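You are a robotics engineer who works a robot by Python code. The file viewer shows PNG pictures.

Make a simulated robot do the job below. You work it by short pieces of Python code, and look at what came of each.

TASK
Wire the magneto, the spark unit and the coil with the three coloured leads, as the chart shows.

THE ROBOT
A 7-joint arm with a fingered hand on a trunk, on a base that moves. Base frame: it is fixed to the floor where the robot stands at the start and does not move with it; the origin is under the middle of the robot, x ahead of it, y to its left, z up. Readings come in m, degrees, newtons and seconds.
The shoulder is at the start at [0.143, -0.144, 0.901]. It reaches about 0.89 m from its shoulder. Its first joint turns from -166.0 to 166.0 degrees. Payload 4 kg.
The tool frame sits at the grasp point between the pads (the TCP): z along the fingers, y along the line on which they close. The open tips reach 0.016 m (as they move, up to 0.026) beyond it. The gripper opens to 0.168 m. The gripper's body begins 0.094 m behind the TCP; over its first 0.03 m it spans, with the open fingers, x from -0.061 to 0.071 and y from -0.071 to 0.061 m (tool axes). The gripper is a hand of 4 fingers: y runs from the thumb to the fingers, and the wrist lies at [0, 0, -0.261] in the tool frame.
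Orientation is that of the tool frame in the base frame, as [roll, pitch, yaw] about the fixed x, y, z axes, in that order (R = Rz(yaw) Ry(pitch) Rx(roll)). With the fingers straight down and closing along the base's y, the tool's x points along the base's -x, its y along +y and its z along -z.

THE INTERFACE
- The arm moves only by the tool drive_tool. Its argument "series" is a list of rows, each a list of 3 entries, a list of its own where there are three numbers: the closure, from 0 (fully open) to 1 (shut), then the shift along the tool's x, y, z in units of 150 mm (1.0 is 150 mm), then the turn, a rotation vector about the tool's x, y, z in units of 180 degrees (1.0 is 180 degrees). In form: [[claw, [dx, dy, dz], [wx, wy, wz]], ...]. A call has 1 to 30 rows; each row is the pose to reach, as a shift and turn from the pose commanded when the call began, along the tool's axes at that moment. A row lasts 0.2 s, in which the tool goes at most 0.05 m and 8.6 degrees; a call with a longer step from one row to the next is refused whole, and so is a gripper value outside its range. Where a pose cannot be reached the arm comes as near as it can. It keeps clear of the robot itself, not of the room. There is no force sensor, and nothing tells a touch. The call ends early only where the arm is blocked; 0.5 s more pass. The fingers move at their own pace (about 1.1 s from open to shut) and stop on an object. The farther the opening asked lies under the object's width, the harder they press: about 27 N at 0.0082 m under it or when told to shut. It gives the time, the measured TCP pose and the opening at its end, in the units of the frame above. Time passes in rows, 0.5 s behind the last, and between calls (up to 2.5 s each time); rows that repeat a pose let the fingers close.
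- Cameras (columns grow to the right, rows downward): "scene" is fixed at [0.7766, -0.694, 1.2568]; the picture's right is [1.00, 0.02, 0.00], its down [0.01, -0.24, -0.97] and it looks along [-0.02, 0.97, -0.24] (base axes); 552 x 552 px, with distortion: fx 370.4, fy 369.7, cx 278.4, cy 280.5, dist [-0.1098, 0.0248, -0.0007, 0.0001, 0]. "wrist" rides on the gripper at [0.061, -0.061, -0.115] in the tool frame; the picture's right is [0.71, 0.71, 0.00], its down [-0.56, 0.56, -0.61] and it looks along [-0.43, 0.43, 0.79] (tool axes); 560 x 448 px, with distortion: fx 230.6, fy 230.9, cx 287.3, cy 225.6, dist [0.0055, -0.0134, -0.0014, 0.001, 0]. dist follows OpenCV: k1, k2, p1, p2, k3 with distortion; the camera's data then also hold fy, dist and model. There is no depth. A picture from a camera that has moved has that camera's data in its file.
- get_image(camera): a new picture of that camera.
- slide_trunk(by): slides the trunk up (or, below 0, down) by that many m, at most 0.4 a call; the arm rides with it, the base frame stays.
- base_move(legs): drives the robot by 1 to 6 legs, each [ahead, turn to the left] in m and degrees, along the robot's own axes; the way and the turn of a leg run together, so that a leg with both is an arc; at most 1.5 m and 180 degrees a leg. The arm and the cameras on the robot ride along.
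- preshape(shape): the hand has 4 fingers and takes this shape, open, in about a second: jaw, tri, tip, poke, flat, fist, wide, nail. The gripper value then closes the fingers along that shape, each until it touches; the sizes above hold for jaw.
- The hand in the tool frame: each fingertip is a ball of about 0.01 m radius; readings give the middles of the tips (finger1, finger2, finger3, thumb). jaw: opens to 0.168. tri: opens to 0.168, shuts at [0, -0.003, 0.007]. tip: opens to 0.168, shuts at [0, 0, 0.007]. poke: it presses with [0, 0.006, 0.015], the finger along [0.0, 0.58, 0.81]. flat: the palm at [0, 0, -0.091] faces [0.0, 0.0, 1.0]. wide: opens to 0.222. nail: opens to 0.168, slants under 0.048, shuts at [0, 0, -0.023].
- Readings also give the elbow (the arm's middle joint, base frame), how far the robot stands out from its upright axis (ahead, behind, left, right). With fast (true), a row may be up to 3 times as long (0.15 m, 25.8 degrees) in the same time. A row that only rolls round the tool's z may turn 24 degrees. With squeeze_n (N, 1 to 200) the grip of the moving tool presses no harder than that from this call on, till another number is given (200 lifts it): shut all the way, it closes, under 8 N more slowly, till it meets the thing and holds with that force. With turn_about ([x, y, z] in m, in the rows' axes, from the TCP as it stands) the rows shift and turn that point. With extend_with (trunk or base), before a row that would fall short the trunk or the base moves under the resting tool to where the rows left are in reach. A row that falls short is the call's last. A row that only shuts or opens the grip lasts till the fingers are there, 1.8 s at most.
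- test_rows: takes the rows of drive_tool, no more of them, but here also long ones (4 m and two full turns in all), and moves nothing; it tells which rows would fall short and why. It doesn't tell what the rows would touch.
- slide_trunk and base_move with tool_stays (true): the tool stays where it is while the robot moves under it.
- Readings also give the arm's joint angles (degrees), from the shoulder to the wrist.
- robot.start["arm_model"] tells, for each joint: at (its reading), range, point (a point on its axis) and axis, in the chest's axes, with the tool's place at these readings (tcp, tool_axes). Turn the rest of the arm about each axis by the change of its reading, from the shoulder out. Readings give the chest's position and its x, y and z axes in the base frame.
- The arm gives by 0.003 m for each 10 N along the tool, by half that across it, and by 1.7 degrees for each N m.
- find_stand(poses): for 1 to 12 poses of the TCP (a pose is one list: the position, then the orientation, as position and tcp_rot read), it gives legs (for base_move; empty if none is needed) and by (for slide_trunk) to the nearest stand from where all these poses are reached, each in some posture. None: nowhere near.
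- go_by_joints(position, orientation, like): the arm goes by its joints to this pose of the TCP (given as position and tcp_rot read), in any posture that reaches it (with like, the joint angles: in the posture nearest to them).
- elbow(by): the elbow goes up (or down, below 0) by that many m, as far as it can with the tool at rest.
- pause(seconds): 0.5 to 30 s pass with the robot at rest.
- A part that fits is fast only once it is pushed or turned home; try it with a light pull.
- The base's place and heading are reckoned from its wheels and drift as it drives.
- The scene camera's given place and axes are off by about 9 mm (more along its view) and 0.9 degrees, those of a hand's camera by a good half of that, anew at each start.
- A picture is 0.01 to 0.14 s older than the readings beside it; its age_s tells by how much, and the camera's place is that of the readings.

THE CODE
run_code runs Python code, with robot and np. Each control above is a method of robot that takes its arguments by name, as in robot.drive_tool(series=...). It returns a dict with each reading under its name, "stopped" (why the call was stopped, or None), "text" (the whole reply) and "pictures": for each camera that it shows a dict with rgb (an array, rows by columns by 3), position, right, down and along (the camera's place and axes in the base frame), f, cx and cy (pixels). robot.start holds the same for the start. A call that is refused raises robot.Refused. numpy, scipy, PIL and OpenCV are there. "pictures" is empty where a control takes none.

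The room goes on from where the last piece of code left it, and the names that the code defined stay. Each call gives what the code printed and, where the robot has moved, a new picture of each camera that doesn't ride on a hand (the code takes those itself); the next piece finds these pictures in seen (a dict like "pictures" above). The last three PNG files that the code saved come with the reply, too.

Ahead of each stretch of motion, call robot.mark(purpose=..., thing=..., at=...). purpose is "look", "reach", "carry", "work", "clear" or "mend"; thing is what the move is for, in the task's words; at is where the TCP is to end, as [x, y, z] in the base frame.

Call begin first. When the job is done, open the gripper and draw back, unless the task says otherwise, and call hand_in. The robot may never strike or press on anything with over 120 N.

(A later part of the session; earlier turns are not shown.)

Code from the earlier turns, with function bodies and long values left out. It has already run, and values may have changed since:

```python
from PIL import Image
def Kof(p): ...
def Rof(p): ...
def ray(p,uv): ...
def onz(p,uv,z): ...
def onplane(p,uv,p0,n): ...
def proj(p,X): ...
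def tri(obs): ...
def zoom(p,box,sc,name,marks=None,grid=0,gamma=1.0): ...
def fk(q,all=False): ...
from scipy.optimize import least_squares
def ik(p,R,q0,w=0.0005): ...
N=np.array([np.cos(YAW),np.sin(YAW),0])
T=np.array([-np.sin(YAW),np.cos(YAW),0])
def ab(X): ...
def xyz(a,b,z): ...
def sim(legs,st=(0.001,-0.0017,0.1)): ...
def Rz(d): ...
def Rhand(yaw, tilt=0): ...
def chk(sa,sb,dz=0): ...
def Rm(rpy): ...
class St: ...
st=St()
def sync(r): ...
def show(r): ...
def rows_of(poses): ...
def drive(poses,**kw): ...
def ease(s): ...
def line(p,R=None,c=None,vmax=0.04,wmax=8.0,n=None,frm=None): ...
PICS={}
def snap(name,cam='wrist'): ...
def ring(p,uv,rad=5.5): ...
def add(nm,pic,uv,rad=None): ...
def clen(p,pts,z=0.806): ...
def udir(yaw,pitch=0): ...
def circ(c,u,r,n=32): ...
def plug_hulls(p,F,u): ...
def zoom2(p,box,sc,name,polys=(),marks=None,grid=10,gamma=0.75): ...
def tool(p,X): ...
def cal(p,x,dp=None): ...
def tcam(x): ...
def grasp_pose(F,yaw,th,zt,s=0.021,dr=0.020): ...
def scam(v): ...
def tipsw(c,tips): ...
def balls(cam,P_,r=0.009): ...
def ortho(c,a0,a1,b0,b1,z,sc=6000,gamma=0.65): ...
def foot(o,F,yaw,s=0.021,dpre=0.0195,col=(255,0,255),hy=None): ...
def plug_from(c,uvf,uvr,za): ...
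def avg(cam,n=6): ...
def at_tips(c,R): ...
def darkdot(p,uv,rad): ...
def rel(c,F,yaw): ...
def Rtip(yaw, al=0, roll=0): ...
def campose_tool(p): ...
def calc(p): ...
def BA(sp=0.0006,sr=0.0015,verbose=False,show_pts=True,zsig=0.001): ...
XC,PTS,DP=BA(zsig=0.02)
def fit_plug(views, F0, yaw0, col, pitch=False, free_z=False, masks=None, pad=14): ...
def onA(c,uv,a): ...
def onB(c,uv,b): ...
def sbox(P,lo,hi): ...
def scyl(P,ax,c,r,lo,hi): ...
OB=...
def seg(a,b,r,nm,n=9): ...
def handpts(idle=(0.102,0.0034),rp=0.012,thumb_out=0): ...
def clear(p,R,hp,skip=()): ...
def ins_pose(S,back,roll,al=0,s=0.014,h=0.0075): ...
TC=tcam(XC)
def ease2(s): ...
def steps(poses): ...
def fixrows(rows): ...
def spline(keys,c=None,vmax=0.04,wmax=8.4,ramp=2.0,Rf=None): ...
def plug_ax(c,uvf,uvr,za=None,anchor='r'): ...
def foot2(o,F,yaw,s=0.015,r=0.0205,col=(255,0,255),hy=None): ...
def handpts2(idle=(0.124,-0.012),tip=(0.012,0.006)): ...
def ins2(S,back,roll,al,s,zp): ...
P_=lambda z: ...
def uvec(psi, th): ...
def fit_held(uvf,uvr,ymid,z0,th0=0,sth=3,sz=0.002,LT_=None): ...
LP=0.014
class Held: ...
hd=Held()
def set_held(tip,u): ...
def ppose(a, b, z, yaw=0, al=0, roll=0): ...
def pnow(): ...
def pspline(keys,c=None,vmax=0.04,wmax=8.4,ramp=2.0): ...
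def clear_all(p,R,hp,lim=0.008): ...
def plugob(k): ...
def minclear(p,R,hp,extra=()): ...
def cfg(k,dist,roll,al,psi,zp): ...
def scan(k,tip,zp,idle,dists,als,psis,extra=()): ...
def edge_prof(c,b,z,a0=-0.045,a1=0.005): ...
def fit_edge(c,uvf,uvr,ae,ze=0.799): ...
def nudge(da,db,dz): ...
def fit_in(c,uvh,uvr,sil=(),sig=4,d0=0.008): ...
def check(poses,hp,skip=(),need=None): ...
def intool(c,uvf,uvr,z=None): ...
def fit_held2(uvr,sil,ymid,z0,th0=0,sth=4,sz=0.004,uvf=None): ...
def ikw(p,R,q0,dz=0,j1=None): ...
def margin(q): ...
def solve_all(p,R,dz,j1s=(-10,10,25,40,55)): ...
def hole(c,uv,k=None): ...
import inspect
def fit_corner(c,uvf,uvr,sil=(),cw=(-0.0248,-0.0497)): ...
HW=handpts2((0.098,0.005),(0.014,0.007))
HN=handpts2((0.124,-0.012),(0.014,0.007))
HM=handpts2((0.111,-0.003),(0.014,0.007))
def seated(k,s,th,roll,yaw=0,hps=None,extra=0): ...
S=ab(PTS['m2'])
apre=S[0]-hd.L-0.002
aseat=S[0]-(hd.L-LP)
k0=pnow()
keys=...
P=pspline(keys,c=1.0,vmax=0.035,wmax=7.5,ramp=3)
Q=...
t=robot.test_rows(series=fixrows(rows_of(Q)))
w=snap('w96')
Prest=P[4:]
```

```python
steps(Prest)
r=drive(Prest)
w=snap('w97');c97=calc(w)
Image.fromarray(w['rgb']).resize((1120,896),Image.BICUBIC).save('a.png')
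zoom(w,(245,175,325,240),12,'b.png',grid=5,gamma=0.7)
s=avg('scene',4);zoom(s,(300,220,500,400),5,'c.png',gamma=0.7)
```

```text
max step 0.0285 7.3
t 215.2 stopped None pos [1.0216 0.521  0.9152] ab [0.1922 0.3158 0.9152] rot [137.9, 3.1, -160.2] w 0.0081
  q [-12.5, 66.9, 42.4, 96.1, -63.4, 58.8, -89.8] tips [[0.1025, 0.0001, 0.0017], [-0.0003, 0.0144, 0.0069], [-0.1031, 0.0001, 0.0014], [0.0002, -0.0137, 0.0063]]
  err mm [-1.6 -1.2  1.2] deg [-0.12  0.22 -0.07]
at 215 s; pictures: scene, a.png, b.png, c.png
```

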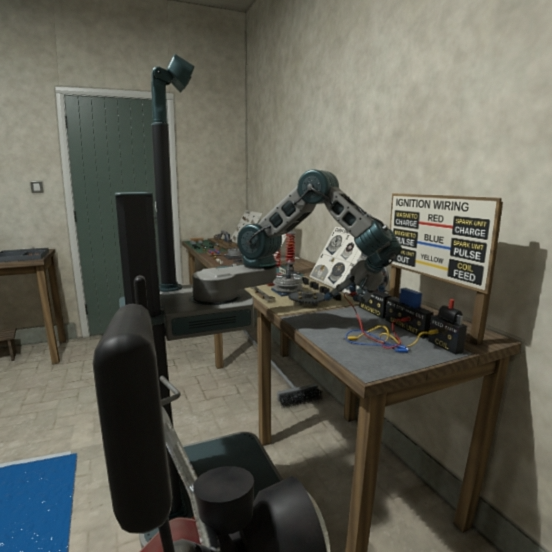

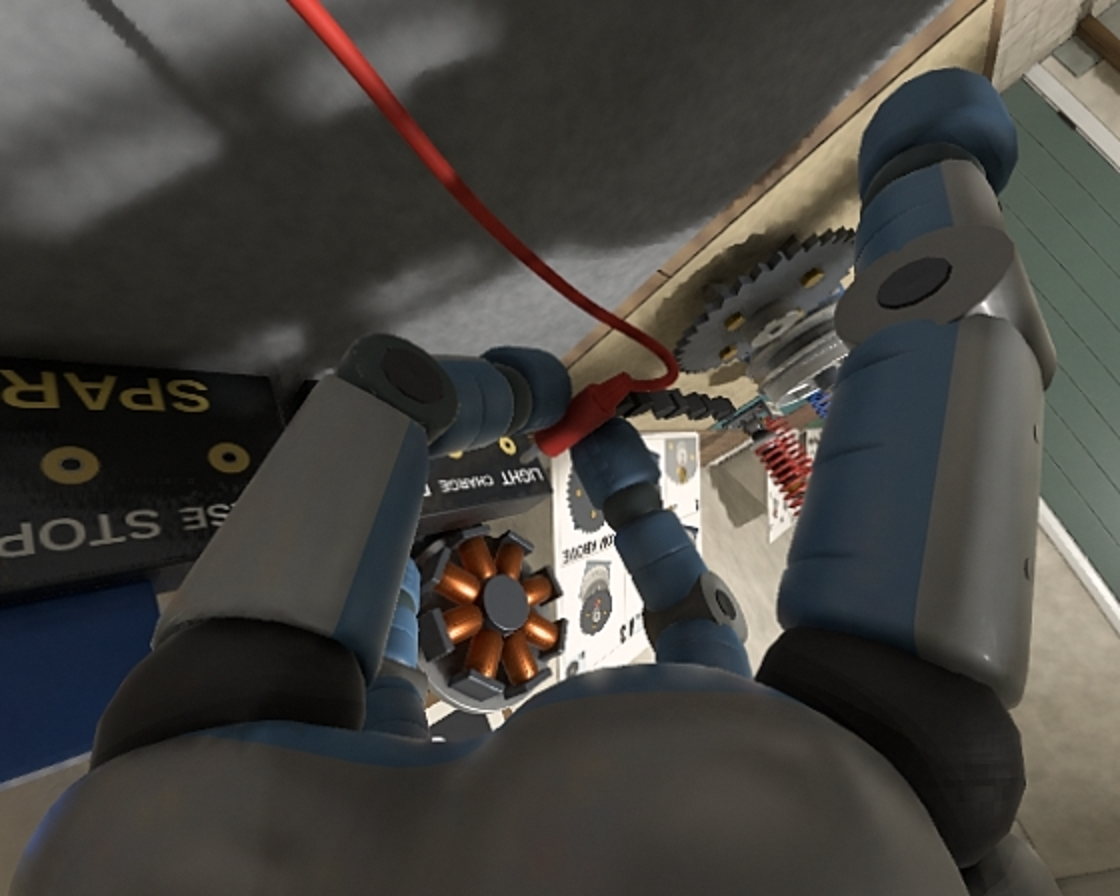

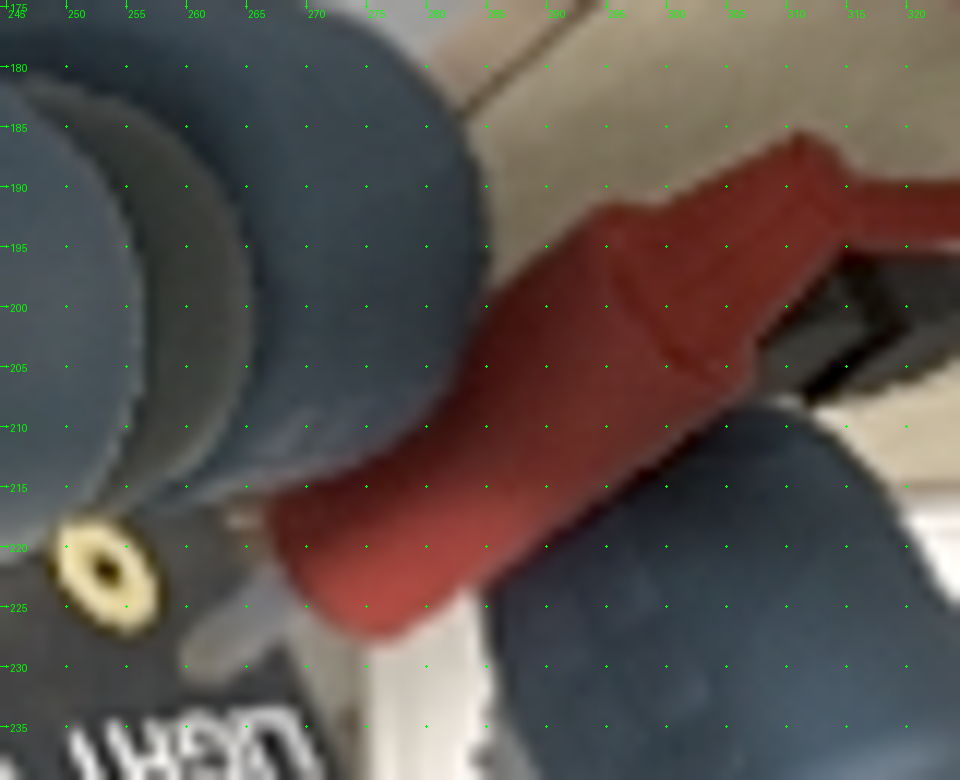

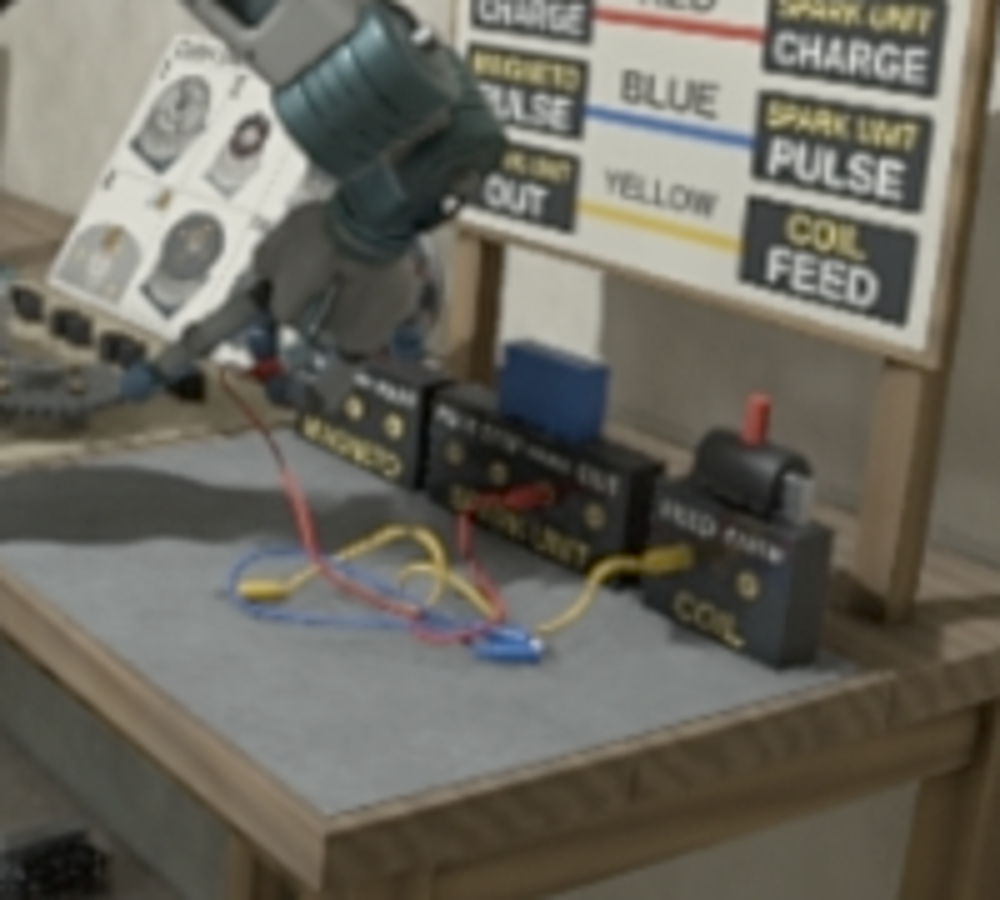

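```python
sil=[(266.3,218),(268,222),(271.3,226),(276,228.3),(280,226.3),(284,223.5),(290,218.7),(300,211),(306,206.8),(287,197.5),(293,192.7)]
tip,u=fit_held2((313.2,189),sil,0.0003,0.0082,th0=-7,uvf=(261,229.8));set_held(tip,u)
zoom2(dict(TC,rgb=w['rgb']),(245,175,325,240),12,'a.png',polys=plug_hulls(TC,tip-u*LP,u))
def circw(a,b,z,r,n=40): return np.array([xyz(a,b+r*np.cos(t),z+r*np.sin(t)) for t in np.linspace(0,2*np.pi,n)])
polys=[proj(c97,circw(0.329,.39,.94,.052)),proj(c97,circw(0.357,.39,.94,.052)),proj(c97,[xyz(.32,.318,.882),xyz(.32,.464,.882),xyz(.356,.464,.882),xyz(.356,.318,.882)])]
zoom2(w,(170,180,320,380),5,'b.png',polys=polys,marks=proj(c97,[PTS['m1'],PTS['m2'],PTS['m3']]))
polys=[proj(c97,[xyz(.332,.166,.932),xyz(.332,.246,.932),xyz(.332,.246,.882),xyz(.332,.166,.882)]),proj(c97,[xyz(.32,.306,.882),xyz(.32,.306,.801),xyz(.32,.24,.801),xyz(.32,.24,.882)])]
zoom2(w,(0,160,200,400),4,'c.png',polys=polys,marks=proj(c97,[PTS['s1'],PTS['s2']]))
```

```text
tip [-25.1   1.4  11.2] yaw 1.9 pitch -7.6 at pinch [0.  0.5 7.9] s 11.3 res [-0.9  0.6 -0.3 -0.2 -0.6 -0.8  0.2 -0.1  0.7  1.3  0.8  1.   1.3  0.5 -0.1 -0.2 -1.2  0.7] sd [0.5 0.4 0.8 0.7 1.2]
at 215 s; pictures: a.png, b.png, c.png
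```

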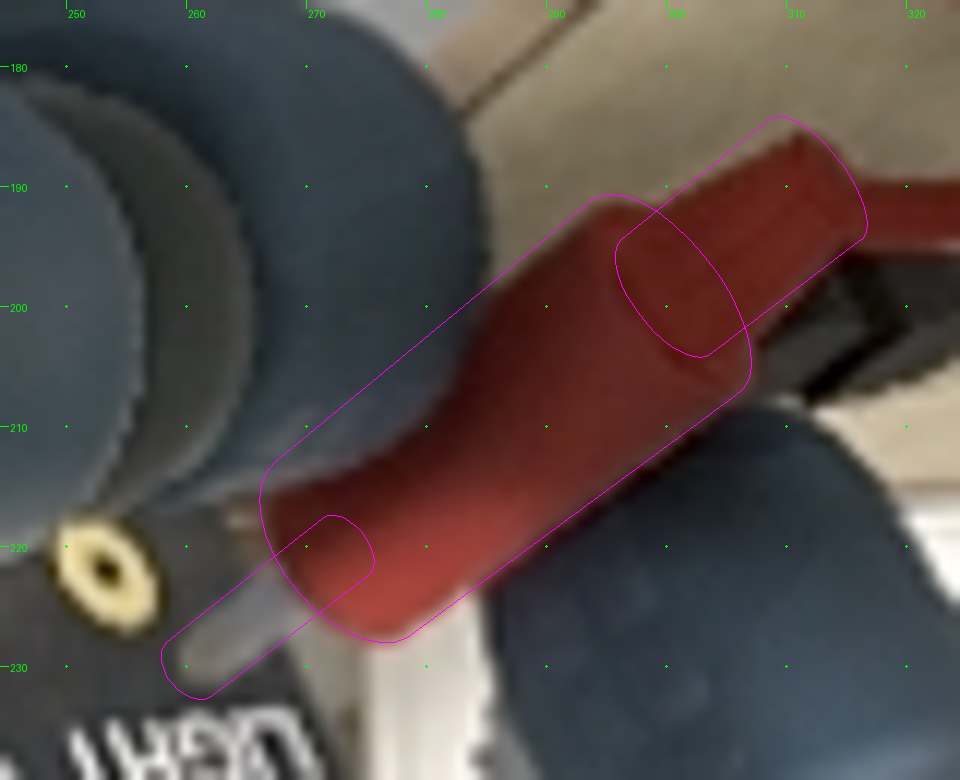

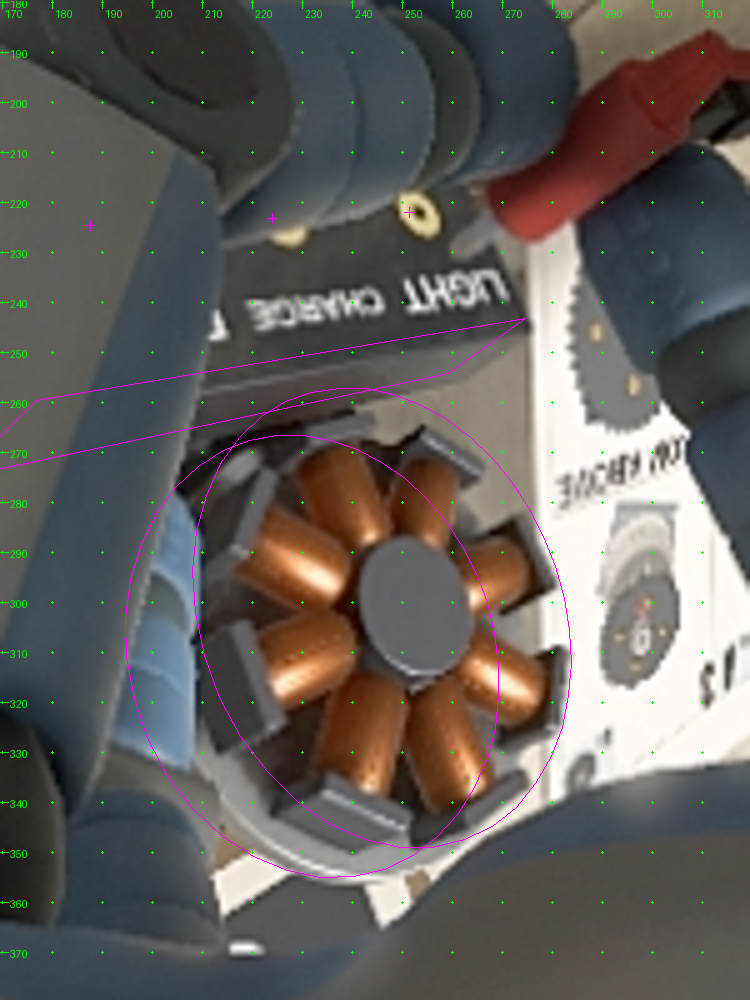

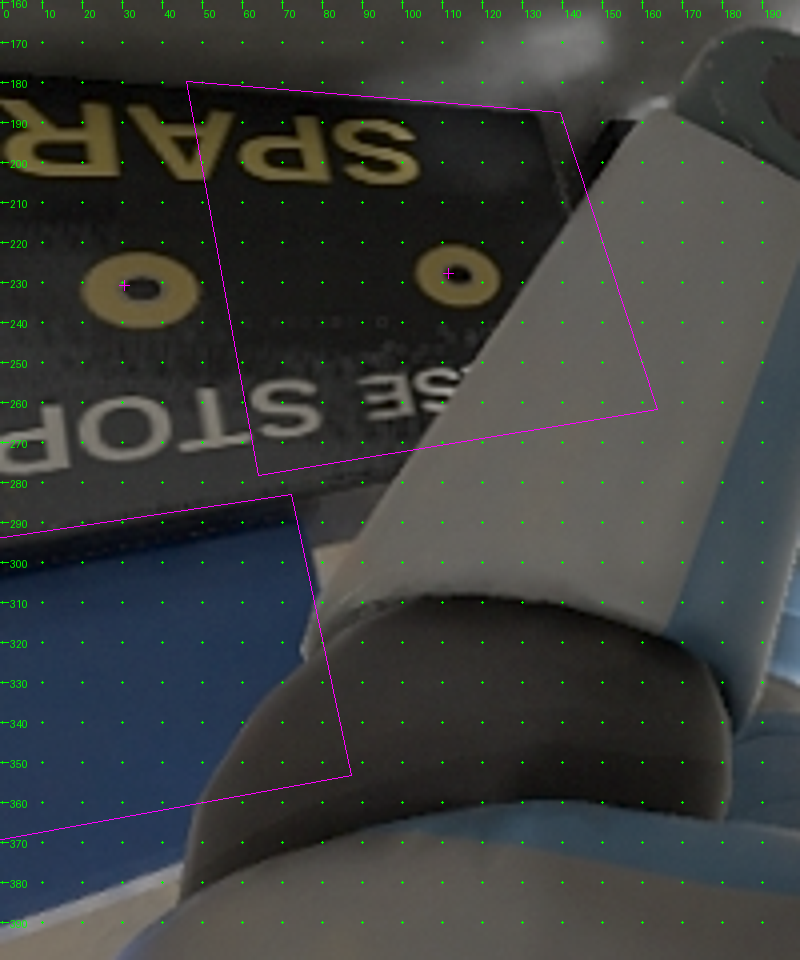

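```python
wa=avg('wrist',6)
polys=[proj(c97,[xyz(.32,.318,.882),xyz(.32,.464,.882),xyz(.356,.464,.882),xyz(.356,.318,.882)])]
zoom2(wa,(195,210,290,300),10,'a.png',polys=polys,marks=proj(c97,[PTS['m1'],PTS['m2']]),gamma=0.55)
zoom2(wa,(195,210,290,300),10,'b.png',gamma=0.55)
for k,uv in (('m1',(253.3,222.1)),('s1',(113.7,228)),('s2',(34.8,231.5))):
    h,xn=hole(c97,uv,k);print(k,ab(h)-ab(PTS[k]),ab(xn)-ab(PTS[k]))
print(ab(c97['position']))
```

```text
m1 [0.     0.0034 0.0004] [-0.0014  0.0017  0.0012]
s1 [-0.      0.0014  0.0002] [-0.0003  0.0013  0.0004]
s2 [0.     0.002  0.0006] [0.     0.002  0.0005]
[0.1213 0.2046 0.9567]
at 215 s; pictures: a.png, b.png
```

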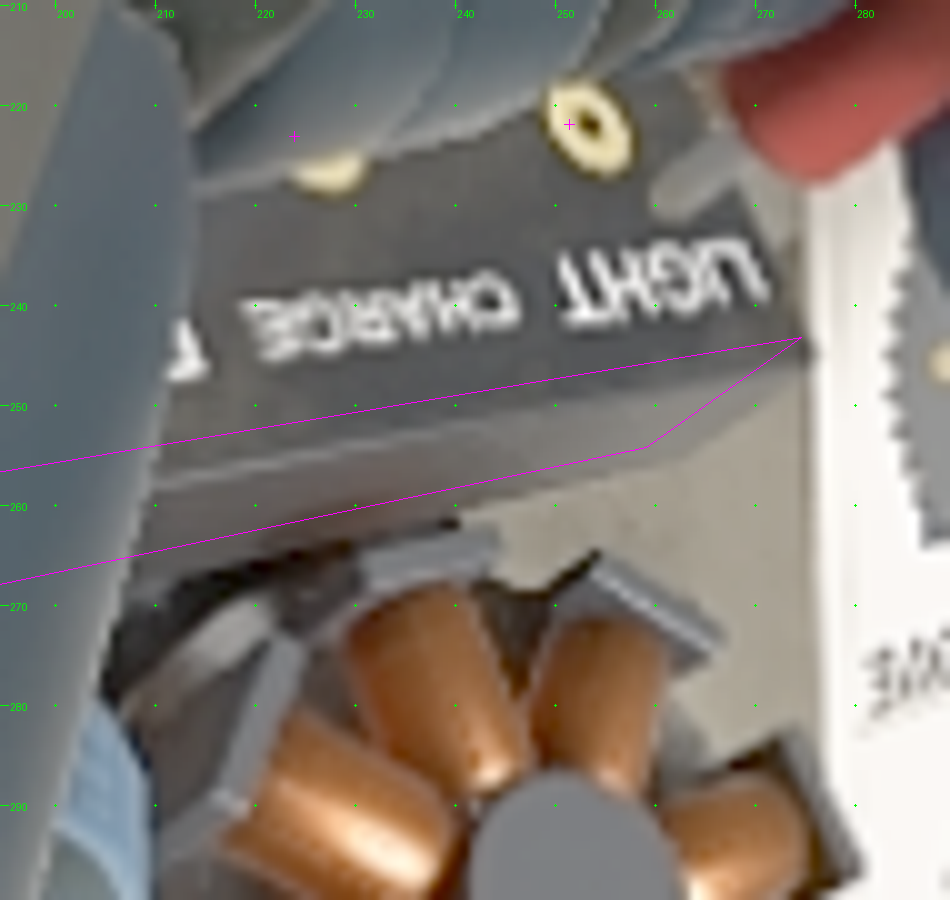

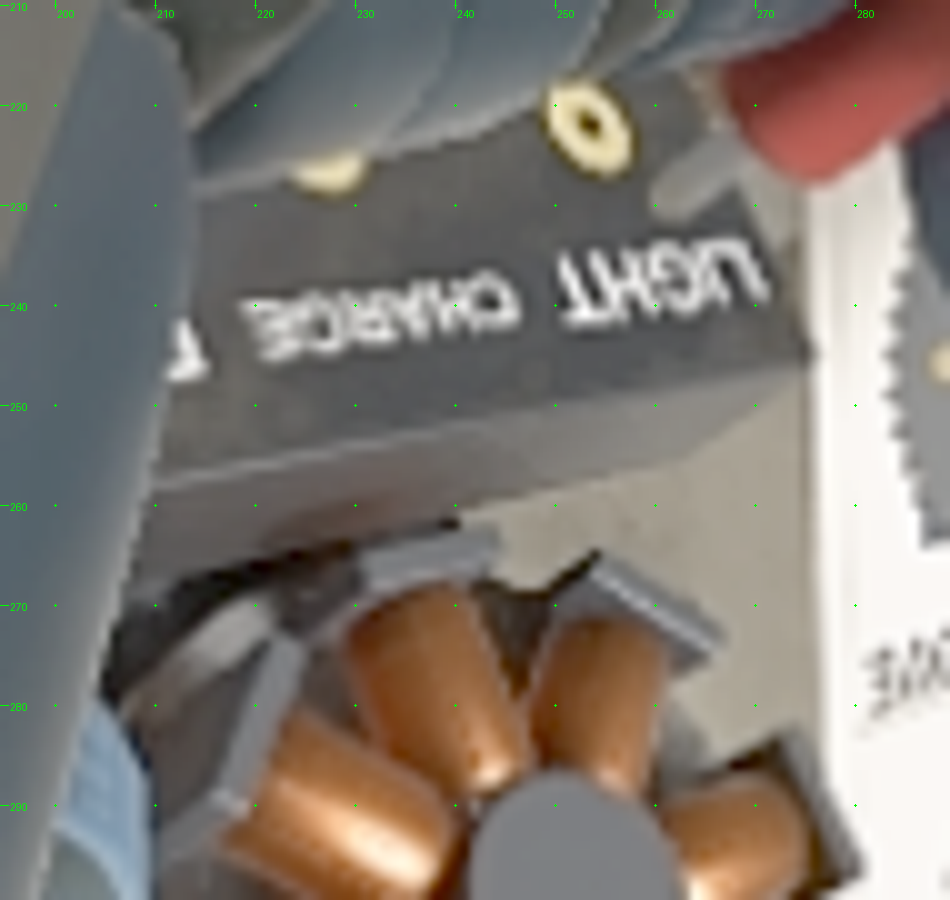

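```python
def ona(c,uv,a):
    d=ray(c,uv);o=c['position'];return o+d*(a-ab(o)[0])/(d@N)
for uv in [(210,258),(240,252),(274,246)]: print('front',ab(ona(c97,uv,0.320)))
for uv in [(210,267.5),(243,260.3),(262,255.5)]: print('rear',ab(onz(c97,uv,0.885)))
zoom(wa,(190,250,300,370),8,'a.png',grid=10,gamma=0.6)
zoom(wa,(0,230,120,330),8,'b.png',grid=10,gamma=0.5)
```

```text
front [0.32   0.3526 0.8863]
front [0.32   0.3951 0.8857]
front [0.32   0.4599 0.886 ]
rear [0.3576 0.3757 0.885 ]
rear [0.3585 0.431  0.885 ]
rear [0.3557 0.4685 0.885 ]
at 215 s; pictures: a.png, b.png
```

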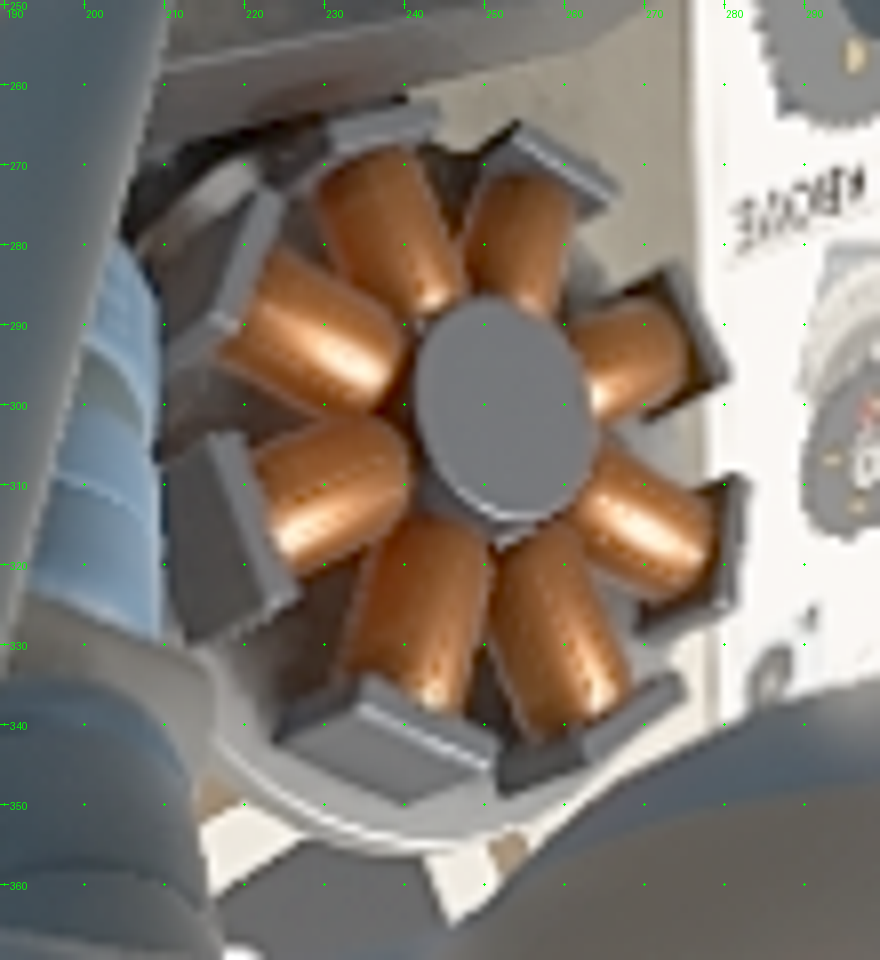

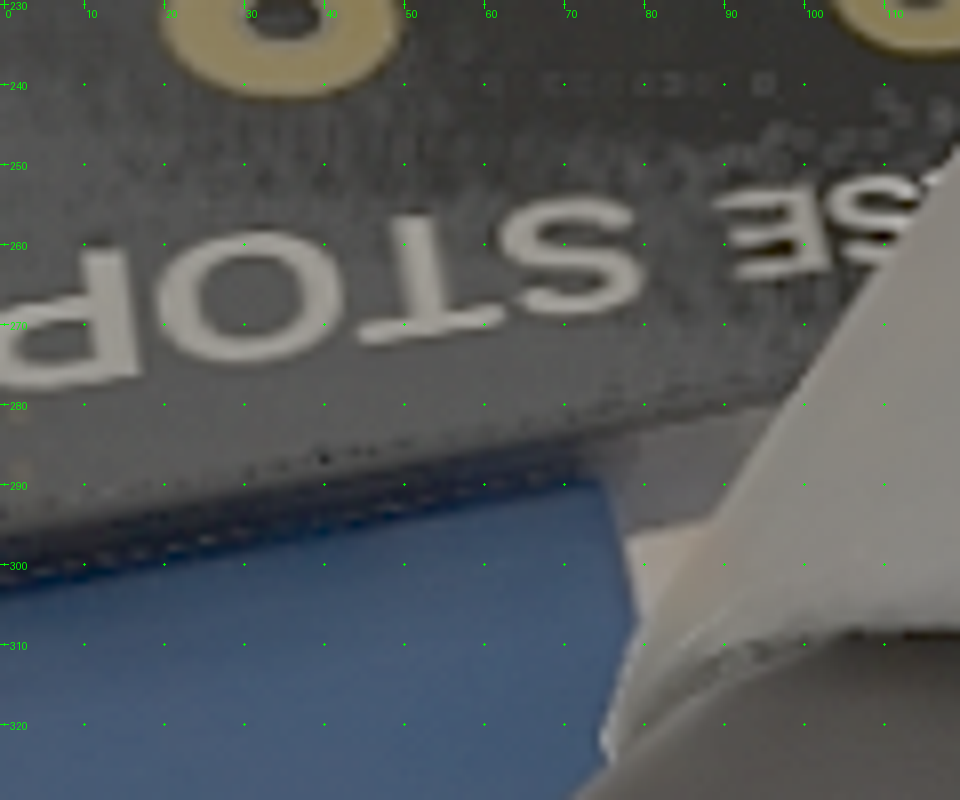

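```python
def onb(c,uv,b):
    d=ray(c,uv);o=c['position'];return o+d*(b-ab(o)[1])/(d@T)
print('spark top',ab(ona(c97,(60,285.5),0.320)),ab(ona(c97,(90,280.5),0.320)))
print('box base',ab(onz(c97,(74.5,289.5),0.8855)))
print('hub',ab(onb(c97,(252.8,300.4),0.392)))
sh=[(244,263.5),(254.5,265),(266.5,274),(273,283.5),(280.3,297),(282.8,310),(281,325),(274,335),(263,344.5),(250.5,345.5),(234,337),(223.5,324),(216,304),(215.5,289),(221.5,273.5),(230,265)]
for a_ in (0.326,0.330,0.334):
    Q=np.array([ab(ona(c97,uv,a_))[1:] for uv in sh]);f=least_squares(lambda v:np.hypot(*(Q-v[:2]).T)-v[2],[.39,.94,.05]);print(a_,f.x,np.round(f.fun*1000,1))
pl=[(216.5,342),(224,349.5),(232,353.5),(242,356),(250,355.5),(258,352)]
for a_ in (0.350,0.356,0.362):
    Q=np.array([ab(ona(c97,uv,a_))[1:] for uv in pl]);print(a_,np.round(np.hypot(Q[:,0]-0.392,Q[:,1]-0.94),4))
print('shoe rear',[ab(ona(c97,uv,0.35)) for uv in [(213.5,330),(224,342),(240,349.5)]])
```

```text
spark top [0.32   0.2373 0.8864] [0.32   0.2531 0.8867]
box base [0.3367 0.2473 0.8855]
hub [0.3286 0.392  0.943 ]
0.326 [0.3887 0.943  0.046 ] [-0.8  0.7 -0.2 -1.8  0.4  1.   0.9 -1.2  0.4  0.4 -0.2 -0.7 -0.4  0.2  0.3  1.1]
0.33 [0.3923 0.9427 0.0469] [-0.8  0.7 -0.2 -1.9  0.4  1.   0.9 -1.2  0.4  0.4 -0.2 -0.7 -0.4  0.2  0.3  1.1]
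0.334 [0.3959 0.9424 0.0478] [-0.9  0.8 -0.2 -1.9  0.4  1.   0.9 -1.2  0.4  0.4 -0.2 -0.7 -0.4  0.2  0.4  1.2]
0.35 [0.0521 0.0536 0.0541 0.0551 0.0557 0.0557]
0.356 [0.0489 0.0511 0.0522 0.0542 0.0557 0.0567]
0.362 [0.0459 0.0487 0.0506 0.0536 0.056  0.0581]
shoe rear [array([0.35  , 0.3476, 0.953 ]), array([0.35  , 0.354 , 0.9684]), array([0.35  , 0.3686, 0.983 ])]
at 215 s; pictures: none, as the robot has not moved
```

```python
src=[l for l in inspect.getsource(OB['coil']).splitlines()]; print(src)
OB['mag']=lambda P:sbox(P,(.320,.318,.8),(.357,.464,.8858))
OB['spark']=lambda P:sbox(P,(.320,.105,.8),(.357,.306,.886))
OB['coil']=lambda P:sbox(P,(.320,-.013,.8),(.357,.085,.886))
OB['stator']=lambda P:np.minimum(scyl(P,0,(.390,.943),.047,.329,.35),scyl(P,0,(.390,.943),.052,.349,.357))
for k in ['w72','w73','w74','w75']:print(k,PICS[k]['tips'].tolist())
HC=handpts2((0.1025,0.0017),(0.014,0.007))
def tipose(a,b,z,yaw,al,roll):
    # hand pose for the pin tip at (a,b,z)
    R=Rtip(yaw,al,roll)@hd.A;return xyz(a,b,z)-R@hd.tip,R
def minc(p,R,hp,skip=('pinch2',)):
    o=clear_all(p,R,hp,0.02);o={k:v for k,v in o.items() if not any(s in k for s in skip)};k=min(o,key=o.get);return o[k],k
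for yaw in (0,-3,-6):
  for al in (-4,0):
    print(yaw,al,[(ro,minc(*tipose(S[0]-0.0015,S[1],S[2],yaw,al,ro),HC)[0],minc(*tipose(S[0]-0.0015,S[1],S[2],yaw,al,ro),HW)[0]) for ro in (34,36,38,40,42,44)])
for ro in (40,42,44,46,48): print(ro,clear_all(*tipose(S[0]+LP,S[1],S[2],0,0,ro),HW))
```

```text
["OB={'coil':lambda P:sbox(P,(.32,-.013,.8),(.357,.085,.883)),'spark':lambda P:sbox(P,(.32,.105,.8),(.357,.307,.883)),'mag':lambda P:sbox(P,(.32,.317,.8),(.357,.4645,.883)),", "'box':lambda P:sbox(P,(.331,.165,.88),(.354,.246,.932)),'cyl':lambda P:scyl(P,1,(.339,.905),.019,.008,.064),'brk':lambda P:sbox(P,(.33,-.005,.88),(.348,.076,.915)),'nip':lambda P:scyl(P,2,(.339,.036),.005,.9,.952),", "'stator':lambda P:scyl(P,0,(.39,.94),.052,.329,.357),'chart':lambda P:sbox(P,(.436,-.005,.965),(.46,.455,1.3)),'postR':lambda P:sbox(P,(.447,.003,.8),(.467,.035,1)),'postL':lambda P:sbox(P,(.447,.405,.8),(.467,.435,1)),", "'table':lambda P:P[:,2]-0.8}"]
w72 [[0.124, 0.0, -0.0126], [-0.0002, 0.0185, 0.0064], [-0.1235, 0.0001, -0.0133], [0.0002, -0.0195, 0.0057]]
w73 [[0.124, 0.0, -0.0126], [-0.0002, 0.0185, 0.0064], [-0.1235, 0.0001, -0.0133], [0.0002, -0.0195, 0.0057]]
w74 [[0.1186, 0.0003, -0.0087], [-0.0003, 0.0061, 0.0062], [-0.1182, 0.0005, -0.0082], [-0.0001, -0.0065, 0.0061]]
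w75 [[0.1184, -0.0004, -0.0071], [-0.0003, 0.005, 0.0046], [-0.1125, 0.0002, -0.0038], [-0.0003, -0.007, 0.0049]]
0 -4 [(34, -6.0, -6.1), (36, -3.2, -3.3), (38, -0.3, -0.5), (40, 2.5, -0.4), (42, 2.3, -1.7), (44, 1.1, -2.9)]
0 0 [(34, -6.0, -6.1), (36, -3.0, -3.2), (38, -0.3, -0.7), (40, 2.5, -1.9), (42, 1.3, -2.9), (44, -0.4, -3.9)]
-3 -4 [(34, -4.5, -4.6), (36, -1.6, -1.8), (38, 1.2, -0.8), (40, 1.9, -1.7), (42, 0.5, -3.2), (44, -0.9, -4.6)]
-3 0 [(34, -4.6, -4.4), (36, -1.7, -1.6), (38, 1.2, -2.3), (40, 1.0, -3.3), (42, -0.3, -4.7), (44, -1.6, -5.9)]
-6 -4 [(34, -2.9, -3.2), (36, -0.1, -1.6), (38, 1.8, -2.7), (40, 0.6, -3.7), (42, -1.0, -4.6), (44, -2.6, -5.8)]
-6 0 [(34, -2.8, -3.0), (36, -0.0, -3.4), (38, 0.2, -4.3), (40, -0.7, -5.1), (42, -2.0, -5.9), (44, -3.5, -7.5)]
40 {'mag/pinch1': 6.3, 'mag/pinch2': -0.0, 'stator/idleF': 3.2, 'stator/palm': 1.8}
42 {'mag/idleF': 6.9, 'mag/pinch1': 6.3, 'mag/pinch2': -0.0, 'stator/idleF': 6.1, 'stator/palm': 4.3}
44 {'mag/idleF': 5.5, 'mag/pinch1': 6.3, 'mag/pinch2': -0.0, 'stator/palm': 7.0}
46 {'spark/palm': 7.8, 'mag/idleF': 4.0, 'mag/pinch1': 6.3, 'mag/pinch2': -0.0}
48 {'spark/palm': 4.5, 'mag/idleF': 2.2, 'mag/pinch1': 6.3, 'mag/pinch2': -0.0}
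at 215 s; pictures: none, as the robot has not moved
```

```python
k0=pnow();print(np.round(k0,4))
apre=S[0]-hd.L-0.002
keys=[(0,*k0),(1,0.25,0.329,0.904,0,-1,41),(1.7,0.283,0.341,0.897,0,-2,40.5),(2.3,0.292,0.360,0.880,0,-3,40.5),(3.0,apre+0.001,0.3835,0.8545,0,-3,40.5)]
P=pspline(keys,c=1.0,vmax=0.02,ramp=3)
print(len(P));steps(P)
for hp in (HC,HW): check(P,hp)
for p_,R_,c_ in P: print(np.round(ab(p_+R_@hd.tip),4),minc(p_,R_,HC) if clear_all(p_,R_,HC,0.02) else '')
t=robot.test_rows(series=fixrows(rows_of(P)));print(t['text'][:100])
```

```text
[ 0.195   0.3218  0.9086  1.9695 -1.0513 42.    ]
11
max step 0.0193 0.9
clearance (np.float64(0.0034), 'stator', 'idleF', 10)
clearance (np.float64(0.0023), 'stator', 'idleF', 10)
[0.2235 0.323  0.9082] 
[0.2331 0.3234 0.9077] 
[0.249  0.3248 0.9066] 
[0.2679 0.3278 0.9046] (19.2, 'stator/idleF')
[0.2866 0.332  0.9021] (16.2, 'stator/idleF')
[0.3043 0.3386 0.8982] (19.6, 'stator/idleF')
[0.3145 0.3513 0.8881] (18.4, 'stator/idleF')
[0.3179 0.365  0.8749] (13.0, 'stator/idleF')
[0.3192 0.3759 0.8632] (6.8, 'stator/idleF')
[0.3195 0.3823 0.8559] (4.0, 'stator/idleF')
[0.3195 0.3844 0.8535] (3.4, 'stator/idleF')
every row is in reach
fingertips at the last pose, as now bent (base frame): [[0.989, 0.586, 0.855],
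at 215 s; pictures: scene
```

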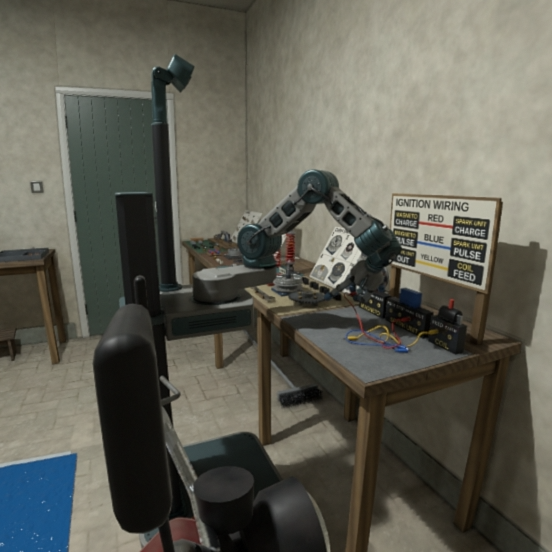

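```python
keys=[(0,*k0),(1,0.25,0.329,0.904,0,-1,41),(1.7,0.282,0.341,0.897,0,-2,40.5),(2.3,0.291,0.360,0.880,0,-3,40.5),(3.0,apre,0.3825,0.8545,0,-3,40.5)]
P=pspline(keys,c=1.0,vmax=0.02,ramp=3);check(P,HC,need=0.002)
r=drive(P)
w=snap('w98');c98=calc(w)
Image.fromarray(w['rgb']).resize((1120,896),Image.BICUBIC).save('a.png')
zoom2(w,(225,175,325,265),10,'b.png',polys=plug_hulls(TC,hd.tip-hd.u*LP,hd.u),marks=proj(c98,[PTS['m1'],PTS['m2']]),gamma=0.6)
s=avg('scene',4);zoom(s,(320,230,450,350),8,'c.png',gamma=0.7)
```

```text
clearance (np.float64(0.004), 'stator', 'idleF', 10)
t 218.0 stopped None pos [1.0877 0.6196 0.8593] ab [0.2932 0.3783 0.8593] rot [139.2, 2.3, -160.2] w 0.009
  q [-12.2, 49.7, 56.6, 79.8, -60.3, 49.4, -78.0] tips [[0.1056, -0.0004, 0.0013], [-0.0002, 0.0129, 0.0071], [-0.1045, -0.0002, 0.0006], [-0.0001, -0.0138, 0.0063]]
  err mm [ 0.   1.4 -0.8] deg [ 0.25  0.08 -0.16]
at 219 s; pictures: scene, a.png, b.png, c.png
```

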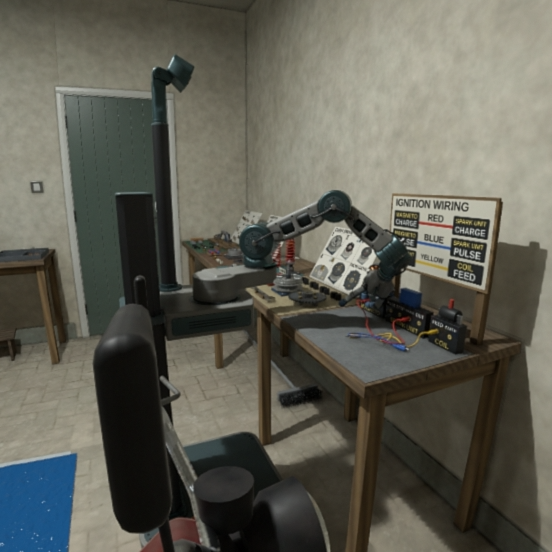

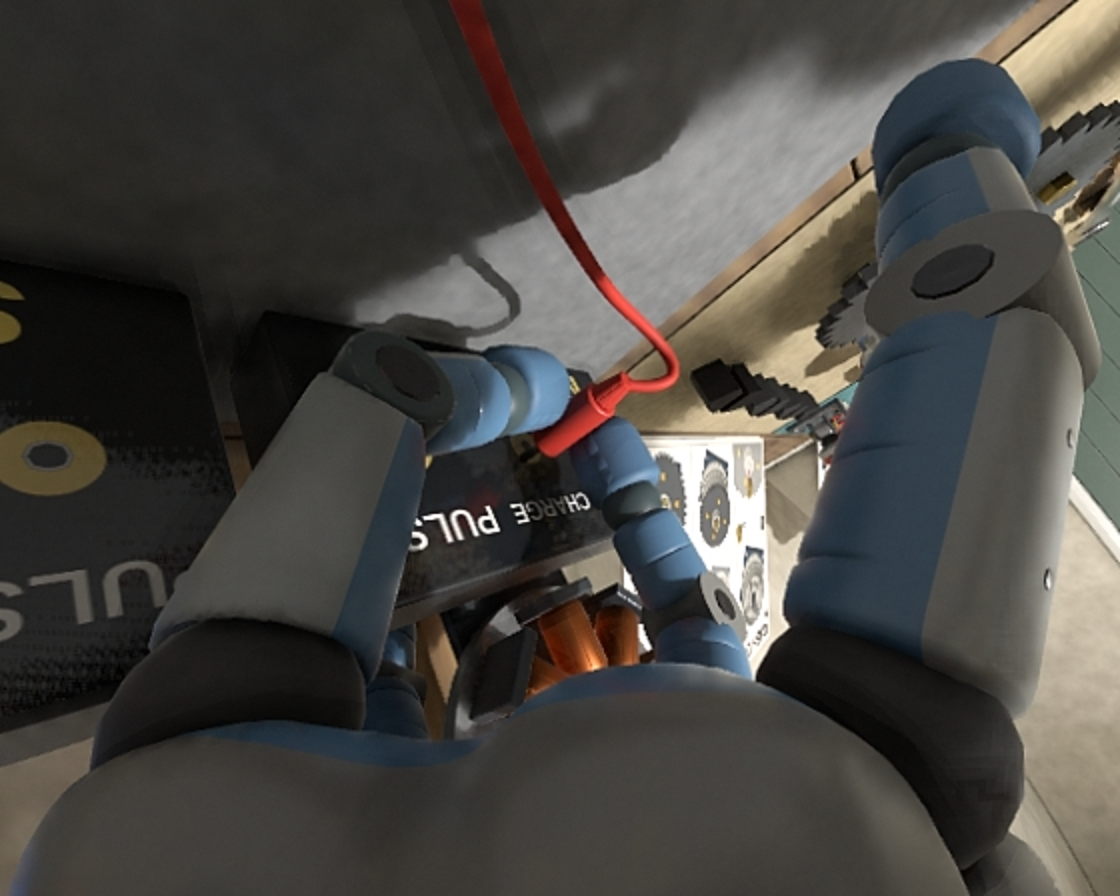

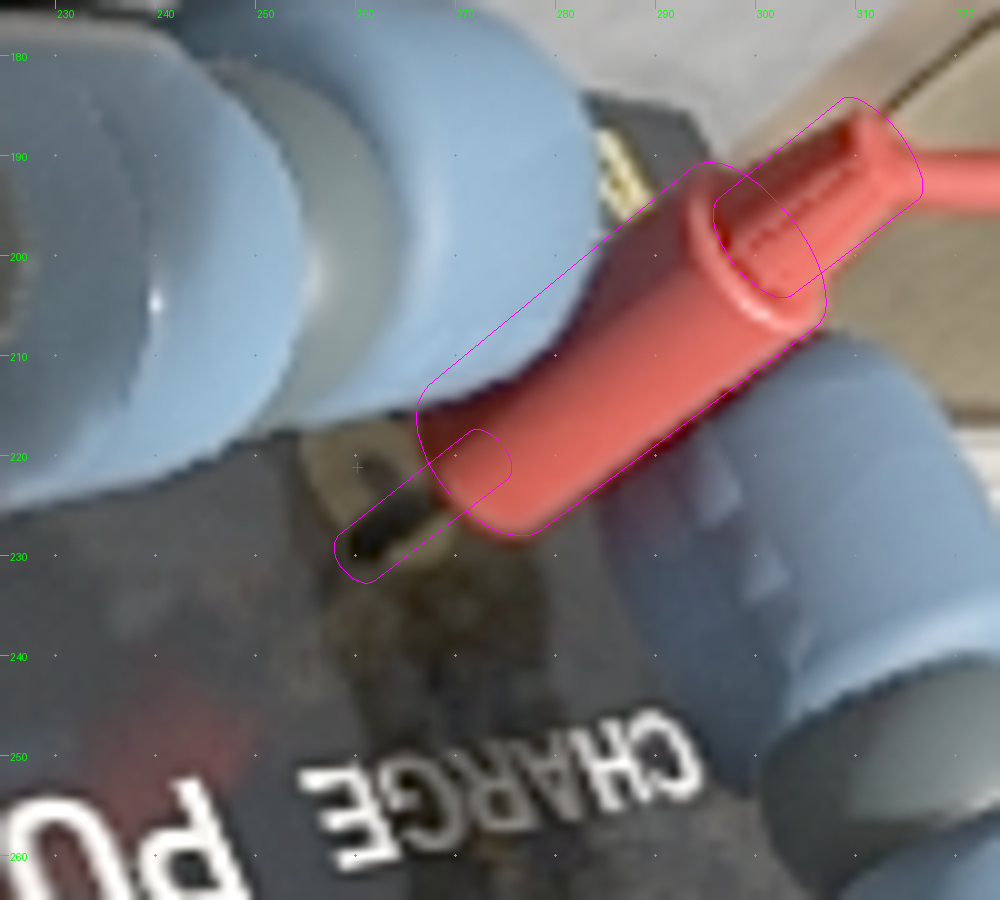

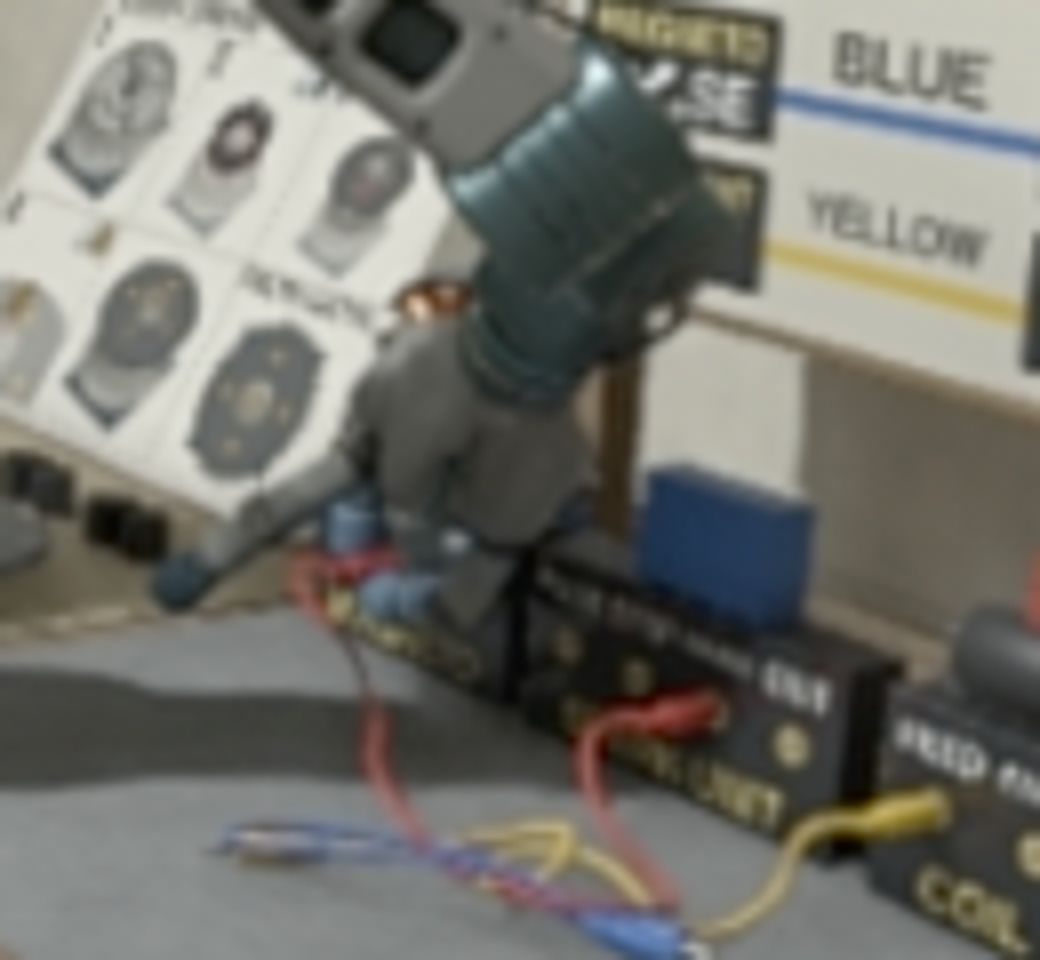

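```python
wa=avg('wrist',8)
h,xn=hole(c98,(262.7,222.6),'m2');print(ab(h),ab(xn))
tipw=c98['t']+c98['Rtc']@hd.tip;print('pin',ab(tipw),'cmd pin',ab(st.p+st.R@hd.tip))
h1,x1=hole(c98,(23.3,227.2),'s1');print('s1',ab(h1)-ab(PTS['s1']),ab(x1)-ab(PTS['s1']))
H=ab(h)
zoom2(wa,(245,205,290,245),22,'a.png',polys=[proj(c98,circw(*H,0.0075)),proj(c98,circw(*H,0.0022))],gamma=0.5,grid=5)
zoom2(wa,(245,205,290,245),22,'b.png',gamma=0.5,grid=5)
zoom2(wa,(0,200,70,260),12,'c.png',polys=[proj(c98,circw(*ab(h1),0.0075)),proj(c98,circw(*ab(h1),0.0022))],gamma=0.6,grid=10)
```

```text
[0.3206 0.3919 0.846 ] [0.32   0.3912 0.8464]
pin [0.319  0.3839 0.853 ] cmd pin [0.3185 0.3834 0.8535]
s1 [-0.      0.0012  0.0011] [0.0004 0.0013 0.0008]
at 220 s; pictures: a.png, b.png, c.png
```

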